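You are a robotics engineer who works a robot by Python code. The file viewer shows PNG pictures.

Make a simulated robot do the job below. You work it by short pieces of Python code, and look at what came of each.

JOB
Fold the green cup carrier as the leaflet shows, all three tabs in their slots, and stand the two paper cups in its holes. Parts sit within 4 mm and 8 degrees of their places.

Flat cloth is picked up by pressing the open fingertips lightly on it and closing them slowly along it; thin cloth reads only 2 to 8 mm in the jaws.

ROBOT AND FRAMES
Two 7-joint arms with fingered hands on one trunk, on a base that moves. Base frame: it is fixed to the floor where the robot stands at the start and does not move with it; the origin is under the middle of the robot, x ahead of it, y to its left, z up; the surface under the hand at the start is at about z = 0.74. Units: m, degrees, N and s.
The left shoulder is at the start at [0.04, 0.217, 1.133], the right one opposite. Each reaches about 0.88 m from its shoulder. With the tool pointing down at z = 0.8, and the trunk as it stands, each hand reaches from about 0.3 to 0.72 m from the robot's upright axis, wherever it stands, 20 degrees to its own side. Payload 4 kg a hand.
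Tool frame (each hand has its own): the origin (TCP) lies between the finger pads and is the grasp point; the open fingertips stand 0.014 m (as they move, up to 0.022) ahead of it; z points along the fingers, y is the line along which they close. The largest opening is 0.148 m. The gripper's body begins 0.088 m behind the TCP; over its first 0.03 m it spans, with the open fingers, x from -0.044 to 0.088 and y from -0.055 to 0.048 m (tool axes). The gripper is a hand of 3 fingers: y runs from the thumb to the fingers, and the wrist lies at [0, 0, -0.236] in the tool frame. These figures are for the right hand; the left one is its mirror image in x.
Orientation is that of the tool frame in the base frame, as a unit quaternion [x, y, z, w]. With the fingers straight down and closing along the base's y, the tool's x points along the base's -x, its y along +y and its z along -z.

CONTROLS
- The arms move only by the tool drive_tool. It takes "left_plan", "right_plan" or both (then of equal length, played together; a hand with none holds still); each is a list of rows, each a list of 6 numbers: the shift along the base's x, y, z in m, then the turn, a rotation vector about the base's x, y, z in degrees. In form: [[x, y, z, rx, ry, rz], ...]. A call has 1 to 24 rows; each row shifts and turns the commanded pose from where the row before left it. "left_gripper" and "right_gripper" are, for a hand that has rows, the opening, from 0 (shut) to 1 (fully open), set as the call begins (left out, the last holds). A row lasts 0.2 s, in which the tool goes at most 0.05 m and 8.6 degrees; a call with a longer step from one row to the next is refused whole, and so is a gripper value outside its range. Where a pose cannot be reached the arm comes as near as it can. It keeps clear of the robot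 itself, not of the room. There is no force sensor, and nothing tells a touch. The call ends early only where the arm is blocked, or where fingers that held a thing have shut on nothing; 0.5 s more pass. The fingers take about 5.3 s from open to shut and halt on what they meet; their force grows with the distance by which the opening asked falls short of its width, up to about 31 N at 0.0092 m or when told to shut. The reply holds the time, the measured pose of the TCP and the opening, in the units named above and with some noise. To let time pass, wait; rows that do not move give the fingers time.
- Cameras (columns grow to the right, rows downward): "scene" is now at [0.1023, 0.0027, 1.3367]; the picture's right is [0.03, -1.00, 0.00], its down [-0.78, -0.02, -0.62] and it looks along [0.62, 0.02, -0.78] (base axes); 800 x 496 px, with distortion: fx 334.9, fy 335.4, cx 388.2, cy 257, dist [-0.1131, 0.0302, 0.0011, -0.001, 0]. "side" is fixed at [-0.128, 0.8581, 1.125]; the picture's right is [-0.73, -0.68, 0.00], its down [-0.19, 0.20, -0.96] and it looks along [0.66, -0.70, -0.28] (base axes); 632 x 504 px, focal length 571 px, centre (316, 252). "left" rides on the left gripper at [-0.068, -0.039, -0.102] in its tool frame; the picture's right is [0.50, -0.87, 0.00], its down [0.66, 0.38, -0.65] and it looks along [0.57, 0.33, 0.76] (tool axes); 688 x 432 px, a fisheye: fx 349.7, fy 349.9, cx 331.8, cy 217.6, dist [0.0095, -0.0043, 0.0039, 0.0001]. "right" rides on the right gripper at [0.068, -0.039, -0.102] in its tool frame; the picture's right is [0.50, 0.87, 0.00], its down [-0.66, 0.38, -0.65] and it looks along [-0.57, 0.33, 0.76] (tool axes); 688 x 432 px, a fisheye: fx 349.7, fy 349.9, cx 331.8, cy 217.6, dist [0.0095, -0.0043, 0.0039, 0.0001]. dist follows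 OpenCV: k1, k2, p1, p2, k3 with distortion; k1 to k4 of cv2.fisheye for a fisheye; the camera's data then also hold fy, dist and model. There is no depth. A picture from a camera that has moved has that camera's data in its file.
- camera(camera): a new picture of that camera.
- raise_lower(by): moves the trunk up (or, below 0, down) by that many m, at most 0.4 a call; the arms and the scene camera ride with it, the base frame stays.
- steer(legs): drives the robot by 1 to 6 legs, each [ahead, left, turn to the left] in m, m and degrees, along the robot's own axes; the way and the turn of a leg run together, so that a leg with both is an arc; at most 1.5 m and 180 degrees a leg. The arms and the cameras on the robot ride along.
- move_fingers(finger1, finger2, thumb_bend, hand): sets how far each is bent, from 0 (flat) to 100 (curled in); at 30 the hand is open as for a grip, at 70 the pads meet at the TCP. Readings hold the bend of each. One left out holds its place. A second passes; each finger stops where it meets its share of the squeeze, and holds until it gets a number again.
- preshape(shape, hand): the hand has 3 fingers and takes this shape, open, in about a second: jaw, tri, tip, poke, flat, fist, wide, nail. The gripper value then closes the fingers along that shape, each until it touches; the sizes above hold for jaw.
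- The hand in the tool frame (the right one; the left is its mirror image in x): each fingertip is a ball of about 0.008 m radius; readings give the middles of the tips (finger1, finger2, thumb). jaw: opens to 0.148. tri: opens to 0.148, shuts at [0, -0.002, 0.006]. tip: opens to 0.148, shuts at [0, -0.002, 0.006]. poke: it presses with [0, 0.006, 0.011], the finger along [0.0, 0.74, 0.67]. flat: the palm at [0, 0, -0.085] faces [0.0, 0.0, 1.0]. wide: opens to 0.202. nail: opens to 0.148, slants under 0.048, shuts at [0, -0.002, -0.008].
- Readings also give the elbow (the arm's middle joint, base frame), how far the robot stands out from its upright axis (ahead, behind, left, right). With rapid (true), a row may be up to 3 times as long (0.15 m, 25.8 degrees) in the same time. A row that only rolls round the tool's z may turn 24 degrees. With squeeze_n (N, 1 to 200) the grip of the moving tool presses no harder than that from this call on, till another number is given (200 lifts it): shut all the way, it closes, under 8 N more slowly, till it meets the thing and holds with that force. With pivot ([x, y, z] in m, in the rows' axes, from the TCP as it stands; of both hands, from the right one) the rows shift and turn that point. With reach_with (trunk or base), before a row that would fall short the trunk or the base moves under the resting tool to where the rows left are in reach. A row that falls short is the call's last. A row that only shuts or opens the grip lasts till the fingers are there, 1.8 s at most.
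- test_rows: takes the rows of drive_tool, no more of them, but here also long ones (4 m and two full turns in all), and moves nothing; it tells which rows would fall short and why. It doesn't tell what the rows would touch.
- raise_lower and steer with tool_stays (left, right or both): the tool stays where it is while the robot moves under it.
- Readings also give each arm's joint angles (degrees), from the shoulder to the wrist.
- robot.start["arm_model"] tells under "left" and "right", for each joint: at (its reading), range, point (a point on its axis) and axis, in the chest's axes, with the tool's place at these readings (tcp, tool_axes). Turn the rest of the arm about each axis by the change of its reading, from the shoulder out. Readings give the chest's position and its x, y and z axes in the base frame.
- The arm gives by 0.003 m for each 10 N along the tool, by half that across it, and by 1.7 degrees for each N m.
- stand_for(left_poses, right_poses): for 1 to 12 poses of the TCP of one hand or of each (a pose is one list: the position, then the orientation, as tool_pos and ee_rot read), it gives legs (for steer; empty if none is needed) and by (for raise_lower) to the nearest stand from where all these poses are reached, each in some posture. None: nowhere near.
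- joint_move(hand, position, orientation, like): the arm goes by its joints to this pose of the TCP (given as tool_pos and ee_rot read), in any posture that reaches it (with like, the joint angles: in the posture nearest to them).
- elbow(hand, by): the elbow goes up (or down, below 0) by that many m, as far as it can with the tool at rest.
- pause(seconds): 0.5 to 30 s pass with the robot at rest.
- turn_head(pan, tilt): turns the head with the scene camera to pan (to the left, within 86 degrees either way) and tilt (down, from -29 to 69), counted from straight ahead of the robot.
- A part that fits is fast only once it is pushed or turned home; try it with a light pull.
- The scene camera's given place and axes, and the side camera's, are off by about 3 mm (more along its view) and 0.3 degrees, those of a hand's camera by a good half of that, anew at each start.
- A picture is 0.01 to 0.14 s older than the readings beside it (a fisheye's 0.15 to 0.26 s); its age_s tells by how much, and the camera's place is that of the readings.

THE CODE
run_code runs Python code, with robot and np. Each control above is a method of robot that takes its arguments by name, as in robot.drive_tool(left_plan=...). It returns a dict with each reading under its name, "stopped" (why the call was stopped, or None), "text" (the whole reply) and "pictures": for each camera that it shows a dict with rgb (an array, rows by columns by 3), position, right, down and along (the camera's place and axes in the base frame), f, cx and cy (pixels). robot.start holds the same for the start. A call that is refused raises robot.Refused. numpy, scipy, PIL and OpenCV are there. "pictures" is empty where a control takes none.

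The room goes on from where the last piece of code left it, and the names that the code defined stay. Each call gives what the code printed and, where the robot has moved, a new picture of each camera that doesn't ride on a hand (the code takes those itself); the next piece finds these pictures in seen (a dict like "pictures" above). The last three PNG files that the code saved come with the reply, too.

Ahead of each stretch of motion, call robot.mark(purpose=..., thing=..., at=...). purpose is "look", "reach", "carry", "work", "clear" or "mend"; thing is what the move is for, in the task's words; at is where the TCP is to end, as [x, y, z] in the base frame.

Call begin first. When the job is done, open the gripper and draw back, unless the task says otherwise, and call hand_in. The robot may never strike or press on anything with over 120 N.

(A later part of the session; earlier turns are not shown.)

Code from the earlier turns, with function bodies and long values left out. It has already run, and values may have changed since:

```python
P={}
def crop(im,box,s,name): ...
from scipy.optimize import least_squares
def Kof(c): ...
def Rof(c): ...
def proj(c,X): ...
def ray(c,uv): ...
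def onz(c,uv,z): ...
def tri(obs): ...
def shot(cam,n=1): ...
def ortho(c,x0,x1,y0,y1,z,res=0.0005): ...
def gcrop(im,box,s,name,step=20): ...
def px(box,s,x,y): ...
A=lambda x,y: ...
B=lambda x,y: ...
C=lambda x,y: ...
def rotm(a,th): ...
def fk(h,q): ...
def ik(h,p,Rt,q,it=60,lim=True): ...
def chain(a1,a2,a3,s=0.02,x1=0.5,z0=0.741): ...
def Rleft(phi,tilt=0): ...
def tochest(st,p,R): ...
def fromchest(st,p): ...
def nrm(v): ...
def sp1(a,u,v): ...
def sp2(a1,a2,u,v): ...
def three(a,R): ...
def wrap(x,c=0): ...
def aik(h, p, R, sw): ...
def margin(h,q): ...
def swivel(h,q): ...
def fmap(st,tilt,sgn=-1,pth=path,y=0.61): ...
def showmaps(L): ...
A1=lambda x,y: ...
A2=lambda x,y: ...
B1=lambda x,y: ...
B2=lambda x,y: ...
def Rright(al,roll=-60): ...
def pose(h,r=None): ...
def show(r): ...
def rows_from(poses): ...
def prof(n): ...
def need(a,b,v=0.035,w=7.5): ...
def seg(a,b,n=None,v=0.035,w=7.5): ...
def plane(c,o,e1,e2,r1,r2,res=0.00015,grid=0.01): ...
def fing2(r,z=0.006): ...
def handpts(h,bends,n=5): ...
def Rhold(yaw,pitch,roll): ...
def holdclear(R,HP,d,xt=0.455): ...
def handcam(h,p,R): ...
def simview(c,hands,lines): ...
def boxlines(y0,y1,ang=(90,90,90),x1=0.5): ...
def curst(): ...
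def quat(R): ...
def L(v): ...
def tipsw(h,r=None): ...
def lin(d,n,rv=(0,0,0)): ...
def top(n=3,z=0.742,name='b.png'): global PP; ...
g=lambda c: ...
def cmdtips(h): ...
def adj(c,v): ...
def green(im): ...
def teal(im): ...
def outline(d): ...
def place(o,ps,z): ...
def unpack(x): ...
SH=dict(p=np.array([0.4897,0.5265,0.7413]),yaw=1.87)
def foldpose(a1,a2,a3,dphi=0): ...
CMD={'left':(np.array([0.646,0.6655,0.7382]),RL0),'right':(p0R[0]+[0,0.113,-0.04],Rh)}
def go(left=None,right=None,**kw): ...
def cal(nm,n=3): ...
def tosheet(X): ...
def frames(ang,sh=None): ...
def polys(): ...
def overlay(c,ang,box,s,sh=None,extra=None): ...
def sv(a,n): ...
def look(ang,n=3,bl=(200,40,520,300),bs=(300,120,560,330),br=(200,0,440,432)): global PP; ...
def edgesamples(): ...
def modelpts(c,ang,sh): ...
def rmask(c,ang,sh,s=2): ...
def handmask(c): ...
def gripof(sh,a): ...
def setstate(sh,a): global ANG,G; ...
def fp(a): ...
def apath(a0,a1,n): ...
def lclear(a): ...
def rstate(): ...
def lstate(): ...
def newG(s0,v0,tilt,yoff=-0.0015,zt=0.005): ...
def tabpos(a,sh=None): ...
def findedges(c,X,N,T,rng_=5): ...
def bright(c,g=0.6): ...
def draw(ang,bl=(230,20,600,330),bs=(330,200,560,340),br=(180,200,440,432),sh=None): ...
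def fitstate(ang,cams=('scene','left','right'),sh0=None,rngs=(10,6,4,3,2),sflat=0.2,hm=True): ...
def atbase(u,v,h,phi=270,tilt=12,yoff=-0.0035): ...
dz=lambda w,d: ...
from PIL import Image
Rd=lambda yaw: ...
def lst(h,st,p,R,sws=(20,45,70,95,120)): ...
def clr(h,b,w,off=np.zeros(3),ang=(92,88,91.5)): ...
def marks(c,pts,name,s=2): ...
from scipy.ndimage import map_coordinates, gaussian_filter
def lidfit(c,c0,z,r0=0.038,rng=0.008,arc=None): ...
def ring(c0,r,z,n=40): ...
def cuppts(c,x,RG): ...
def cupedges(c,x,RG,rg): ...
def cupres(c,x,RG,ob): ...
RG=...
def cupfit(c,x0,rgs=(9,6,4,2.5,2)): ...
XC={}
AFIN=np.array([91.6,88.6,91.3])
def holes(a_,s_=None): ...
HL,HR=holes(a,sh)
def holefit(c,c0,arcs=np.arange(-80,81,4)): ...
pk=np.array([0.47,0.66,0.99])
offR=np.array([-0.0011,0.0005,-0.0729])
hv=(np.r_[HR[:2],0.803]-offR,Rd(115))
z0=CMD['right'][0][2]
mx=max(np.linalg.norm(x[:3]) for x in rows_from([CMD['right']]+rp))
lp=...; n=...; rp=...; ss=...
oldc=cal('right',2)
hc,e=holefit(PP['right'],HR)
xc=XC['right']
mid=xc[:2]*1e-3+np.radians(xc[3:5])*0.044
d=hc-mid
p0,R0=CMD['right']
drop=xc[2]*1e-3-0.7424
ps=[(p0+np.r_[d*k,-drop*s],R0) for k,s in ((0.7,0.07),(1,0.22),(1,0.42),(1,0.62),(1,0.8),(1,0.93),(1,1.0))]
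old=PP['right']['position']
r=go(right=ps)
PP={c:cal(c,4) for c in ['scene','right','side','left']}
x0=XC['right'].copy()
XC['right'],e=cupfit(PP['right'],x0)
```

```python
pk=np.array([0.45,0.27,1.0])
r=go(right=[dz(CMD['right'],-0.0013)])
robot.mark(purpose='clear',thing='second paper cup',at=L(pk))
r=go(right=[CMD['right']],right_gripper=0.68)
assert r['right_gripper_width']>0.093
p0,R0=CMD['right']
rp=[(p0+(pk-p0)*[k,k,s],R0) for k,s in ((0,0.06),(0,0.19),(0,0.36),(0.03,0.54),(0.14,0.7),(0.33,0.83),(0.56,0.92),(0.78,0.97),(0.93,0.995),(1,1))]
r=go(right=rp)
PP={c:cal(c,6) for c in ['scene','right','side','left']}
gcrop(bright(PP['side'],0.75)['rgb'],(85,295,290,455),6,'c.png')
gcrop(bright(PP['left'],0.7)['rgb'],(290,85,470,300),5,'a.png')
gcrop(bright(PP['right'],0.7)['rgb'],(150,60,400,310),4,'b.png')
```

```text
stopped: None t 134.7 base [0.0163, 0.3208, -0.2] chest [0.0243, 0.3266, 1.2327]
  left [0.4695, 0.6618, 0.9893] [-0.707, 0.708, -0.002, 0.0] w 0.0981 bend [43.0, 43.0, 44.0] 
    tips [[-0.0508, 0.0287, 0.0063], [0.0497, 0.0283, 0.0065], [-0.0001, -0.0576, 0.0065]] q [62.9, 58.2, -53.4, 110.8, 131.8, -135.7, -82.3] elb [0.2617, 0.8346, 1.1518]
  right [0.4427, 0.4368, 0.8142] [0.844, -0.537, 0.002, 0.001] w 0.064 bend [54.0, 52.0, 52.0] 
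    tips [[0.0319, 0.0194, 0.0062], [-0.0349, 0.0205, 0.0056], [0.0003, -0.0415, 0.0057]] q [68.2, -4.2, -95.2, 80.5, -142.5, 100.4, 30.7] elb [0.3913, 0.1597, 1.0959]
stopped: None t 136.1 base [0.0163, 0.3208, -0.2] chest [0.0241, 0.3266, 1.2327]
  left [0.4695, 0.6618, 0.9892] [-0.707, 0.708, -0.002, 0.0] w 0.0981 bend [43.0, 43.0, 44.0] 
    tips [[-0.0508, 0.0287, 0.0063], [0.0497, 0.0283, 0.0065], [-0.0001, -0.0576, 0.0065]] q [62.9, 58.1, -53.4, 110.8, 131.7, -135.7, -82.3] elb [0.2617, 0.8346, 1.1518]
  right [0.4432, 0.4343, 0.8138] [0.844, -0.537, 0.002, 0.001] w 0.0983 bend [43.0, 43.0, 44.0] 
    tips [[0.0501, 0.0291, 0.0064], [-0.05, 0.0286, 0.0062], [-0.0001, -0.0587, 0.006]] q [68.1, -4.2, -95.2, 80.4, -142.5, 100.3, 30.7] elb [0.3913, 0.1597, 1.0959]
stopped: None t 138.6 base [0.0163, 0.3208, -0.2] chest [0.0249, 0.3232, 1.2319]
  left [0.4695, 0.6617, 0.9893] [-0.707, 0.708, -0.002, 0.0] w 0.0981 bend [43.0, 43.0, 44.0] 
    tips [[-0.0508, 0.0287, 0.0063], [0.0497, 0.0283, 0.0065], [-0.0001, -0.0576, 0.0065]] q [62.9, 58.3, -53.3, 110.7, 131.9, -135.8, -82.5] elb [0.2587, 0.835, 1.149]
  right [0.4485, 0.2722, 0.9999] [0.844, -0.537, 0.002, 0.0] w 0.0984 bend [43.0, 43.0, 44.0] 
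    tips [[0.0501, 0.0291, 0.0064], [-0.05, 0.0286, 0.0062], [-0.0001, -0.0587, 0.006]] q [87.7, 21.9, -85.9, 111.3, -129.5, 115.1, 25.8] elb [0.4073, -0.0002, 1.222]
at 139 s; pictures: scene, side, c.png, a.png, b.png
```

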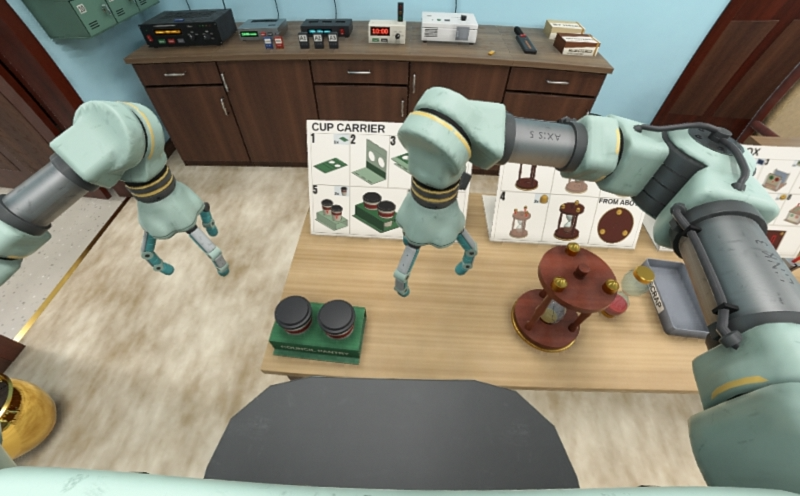

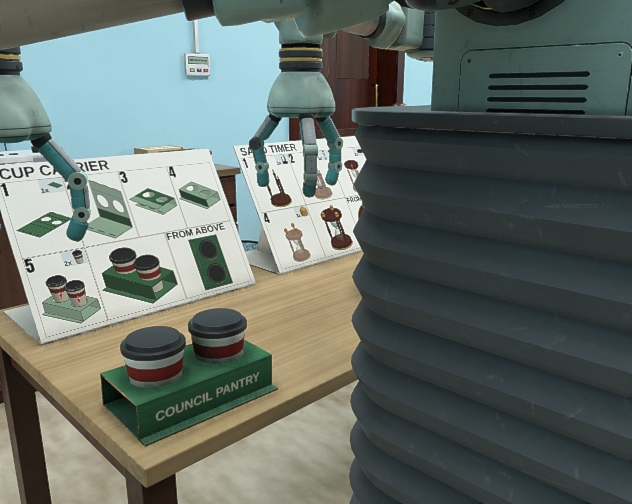

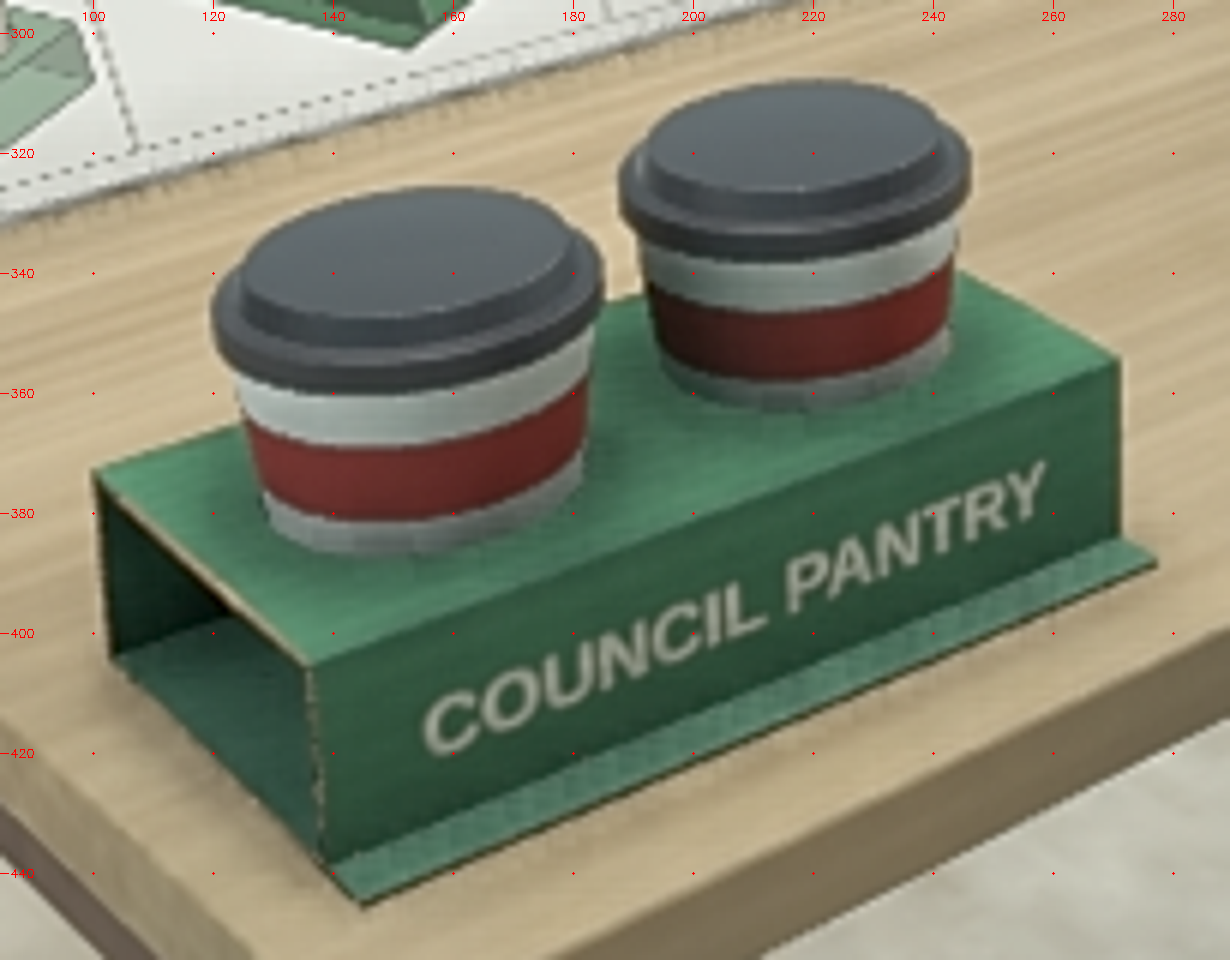

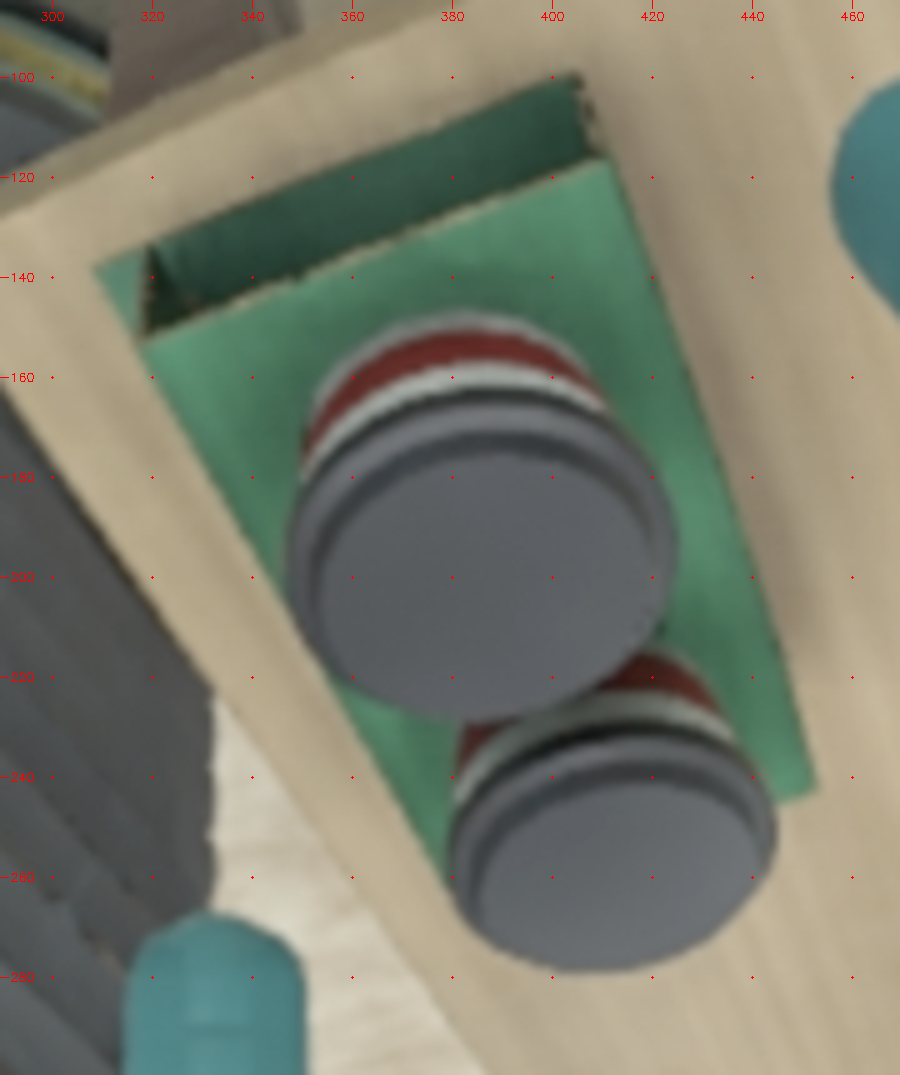

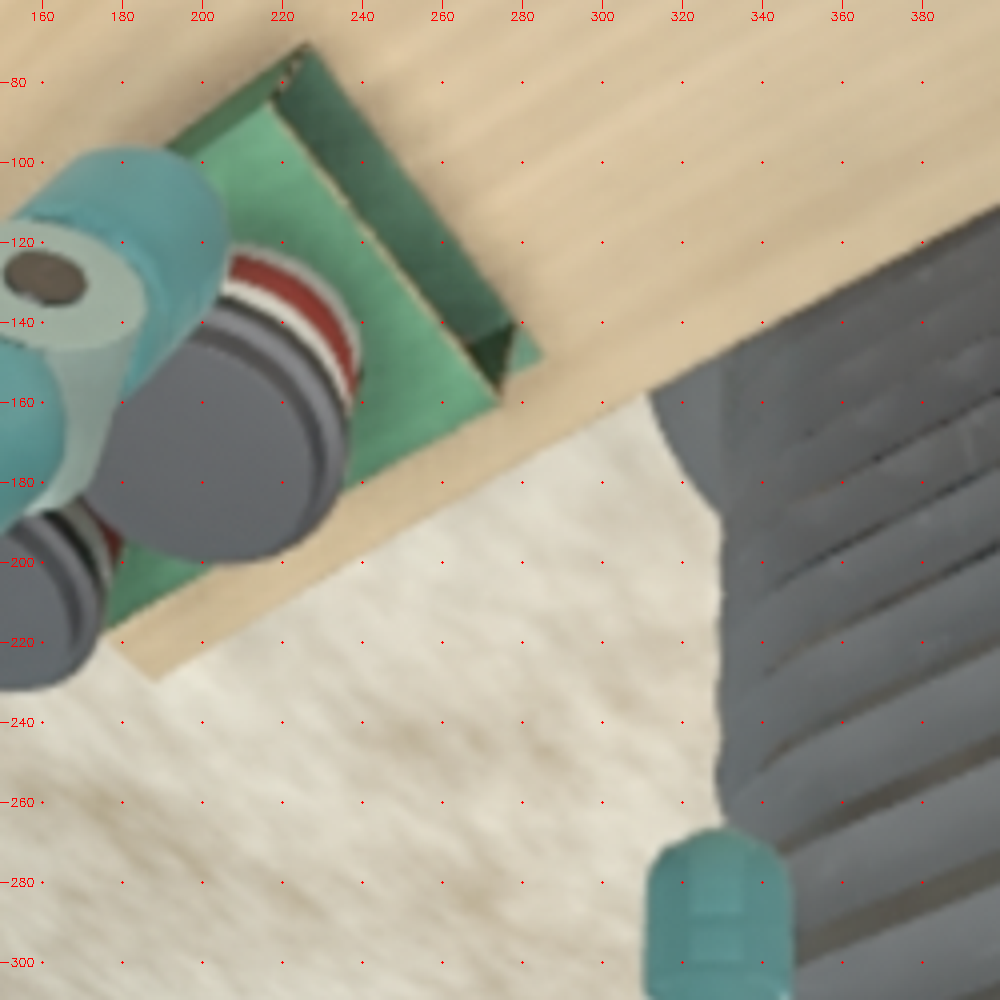

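```python
sh,a,cs=fitstate(AFIN,cams=('scene','side'),rngs=(4,4,4),hm=False)
HL,HR=holes(a,sh)
for nm,H,cams in (('left cup',HL,('side','left')),('right cup',HR,('side','left'))):
    x=np.r_[H[:2]*1000,742.2,0,0]
    for rg in (2.5,2,1.5):
        obs=[cupedges(PP[c],x,RG,rg) for c in cams]; K=cuppts(PP['side'],x,RG)[2]
        s=least_squares(lambda x:np.concatenate([cupres(PP[c],x,RG,ob)[(K==1)|(K>=4)] for c,ob in zip(cams,obs)]),x,loss='cauchy',f_scale=0.5); x=s.x
    print(nm,'bottom vs hole (mm)',(x[:2]-H[:2]*1000).round(1),'z',x[2].round(1),'tilt',x[3:].round(1))
gcrop(P['side']['rgb'],(10,215,260,345),5,'a.png')
b=(P['side']['rgb'].astype(float)+PP['side']['rgb'])/2
Image.fromarray(b.astype(np.uint8)).resize((1264,1008),Image.BICUBIC).save('b.png')
```

```text
fit p [0.4974 0.4767 0.741 ] yaw/roll/pitch [-4.81  0.03 -0.03] ang [91.1 89.5 91.6] [(102, 0.38), (95, 0.4)] [ 0.   0.   0.2  0.   0.  -0.   0.  -0.1 -0.1  0.   0.   0. ] tab [-99.1  -2.1]
left cup bottom vs hole (mm) [-0.9 -3. ] z 742.7 tilt [1.2 1.4]
right cup bottom vs hole (mm) [0.6 1.4] z 742.4 tilt [ 0.1 -0.8]
at 139 s; pictures: a.png, b.png
```

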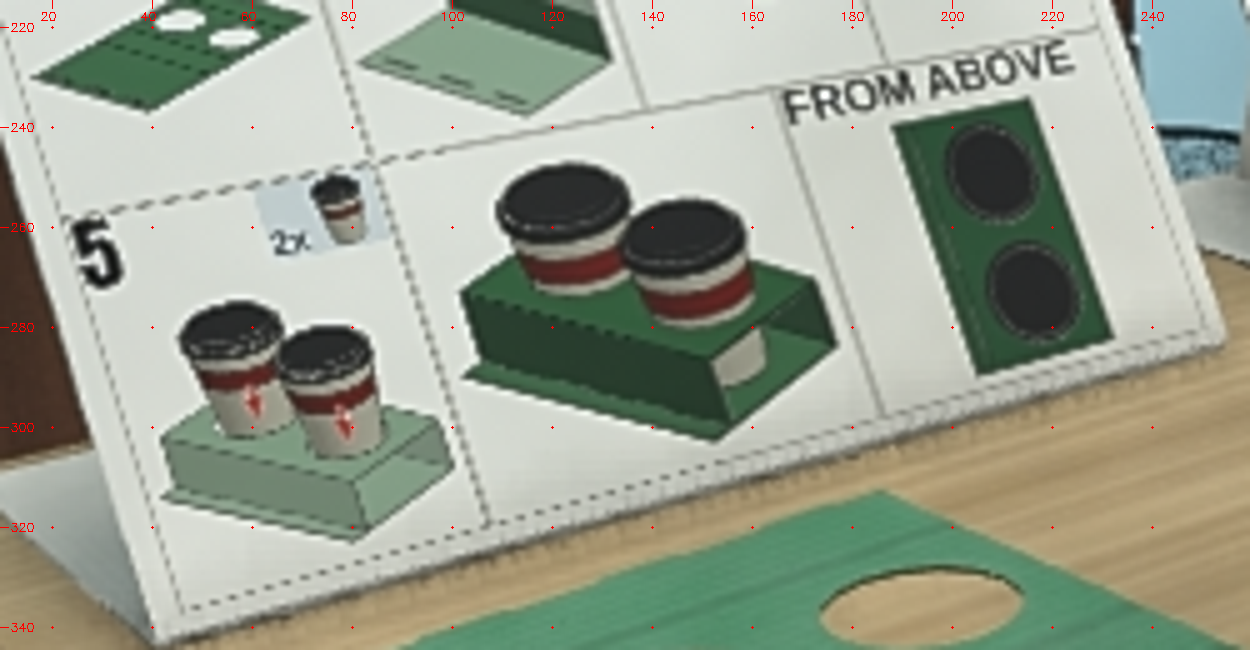

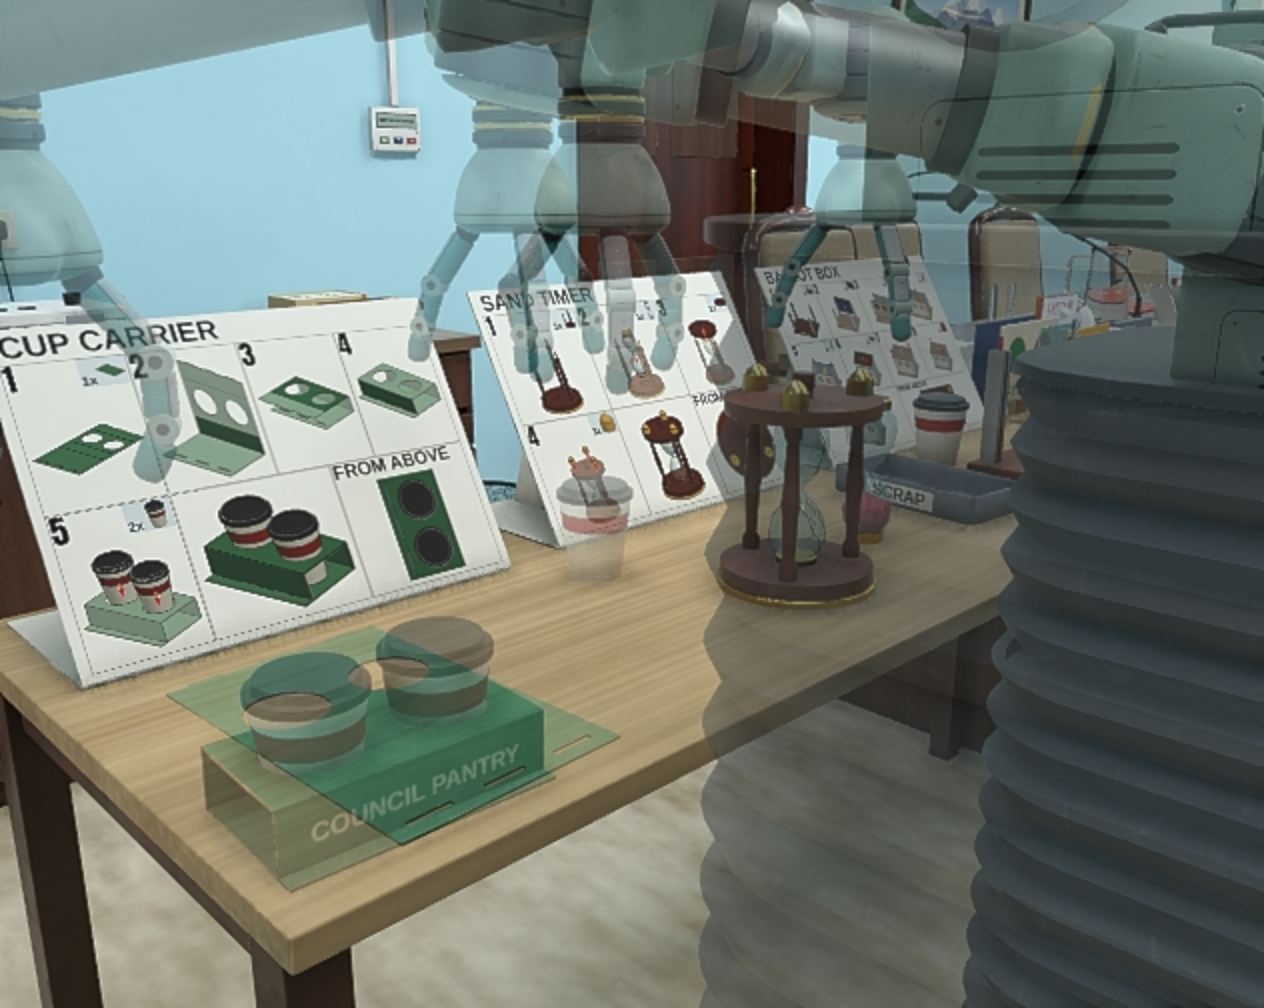

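Request:
hand_in()

```text
Handed in.
```

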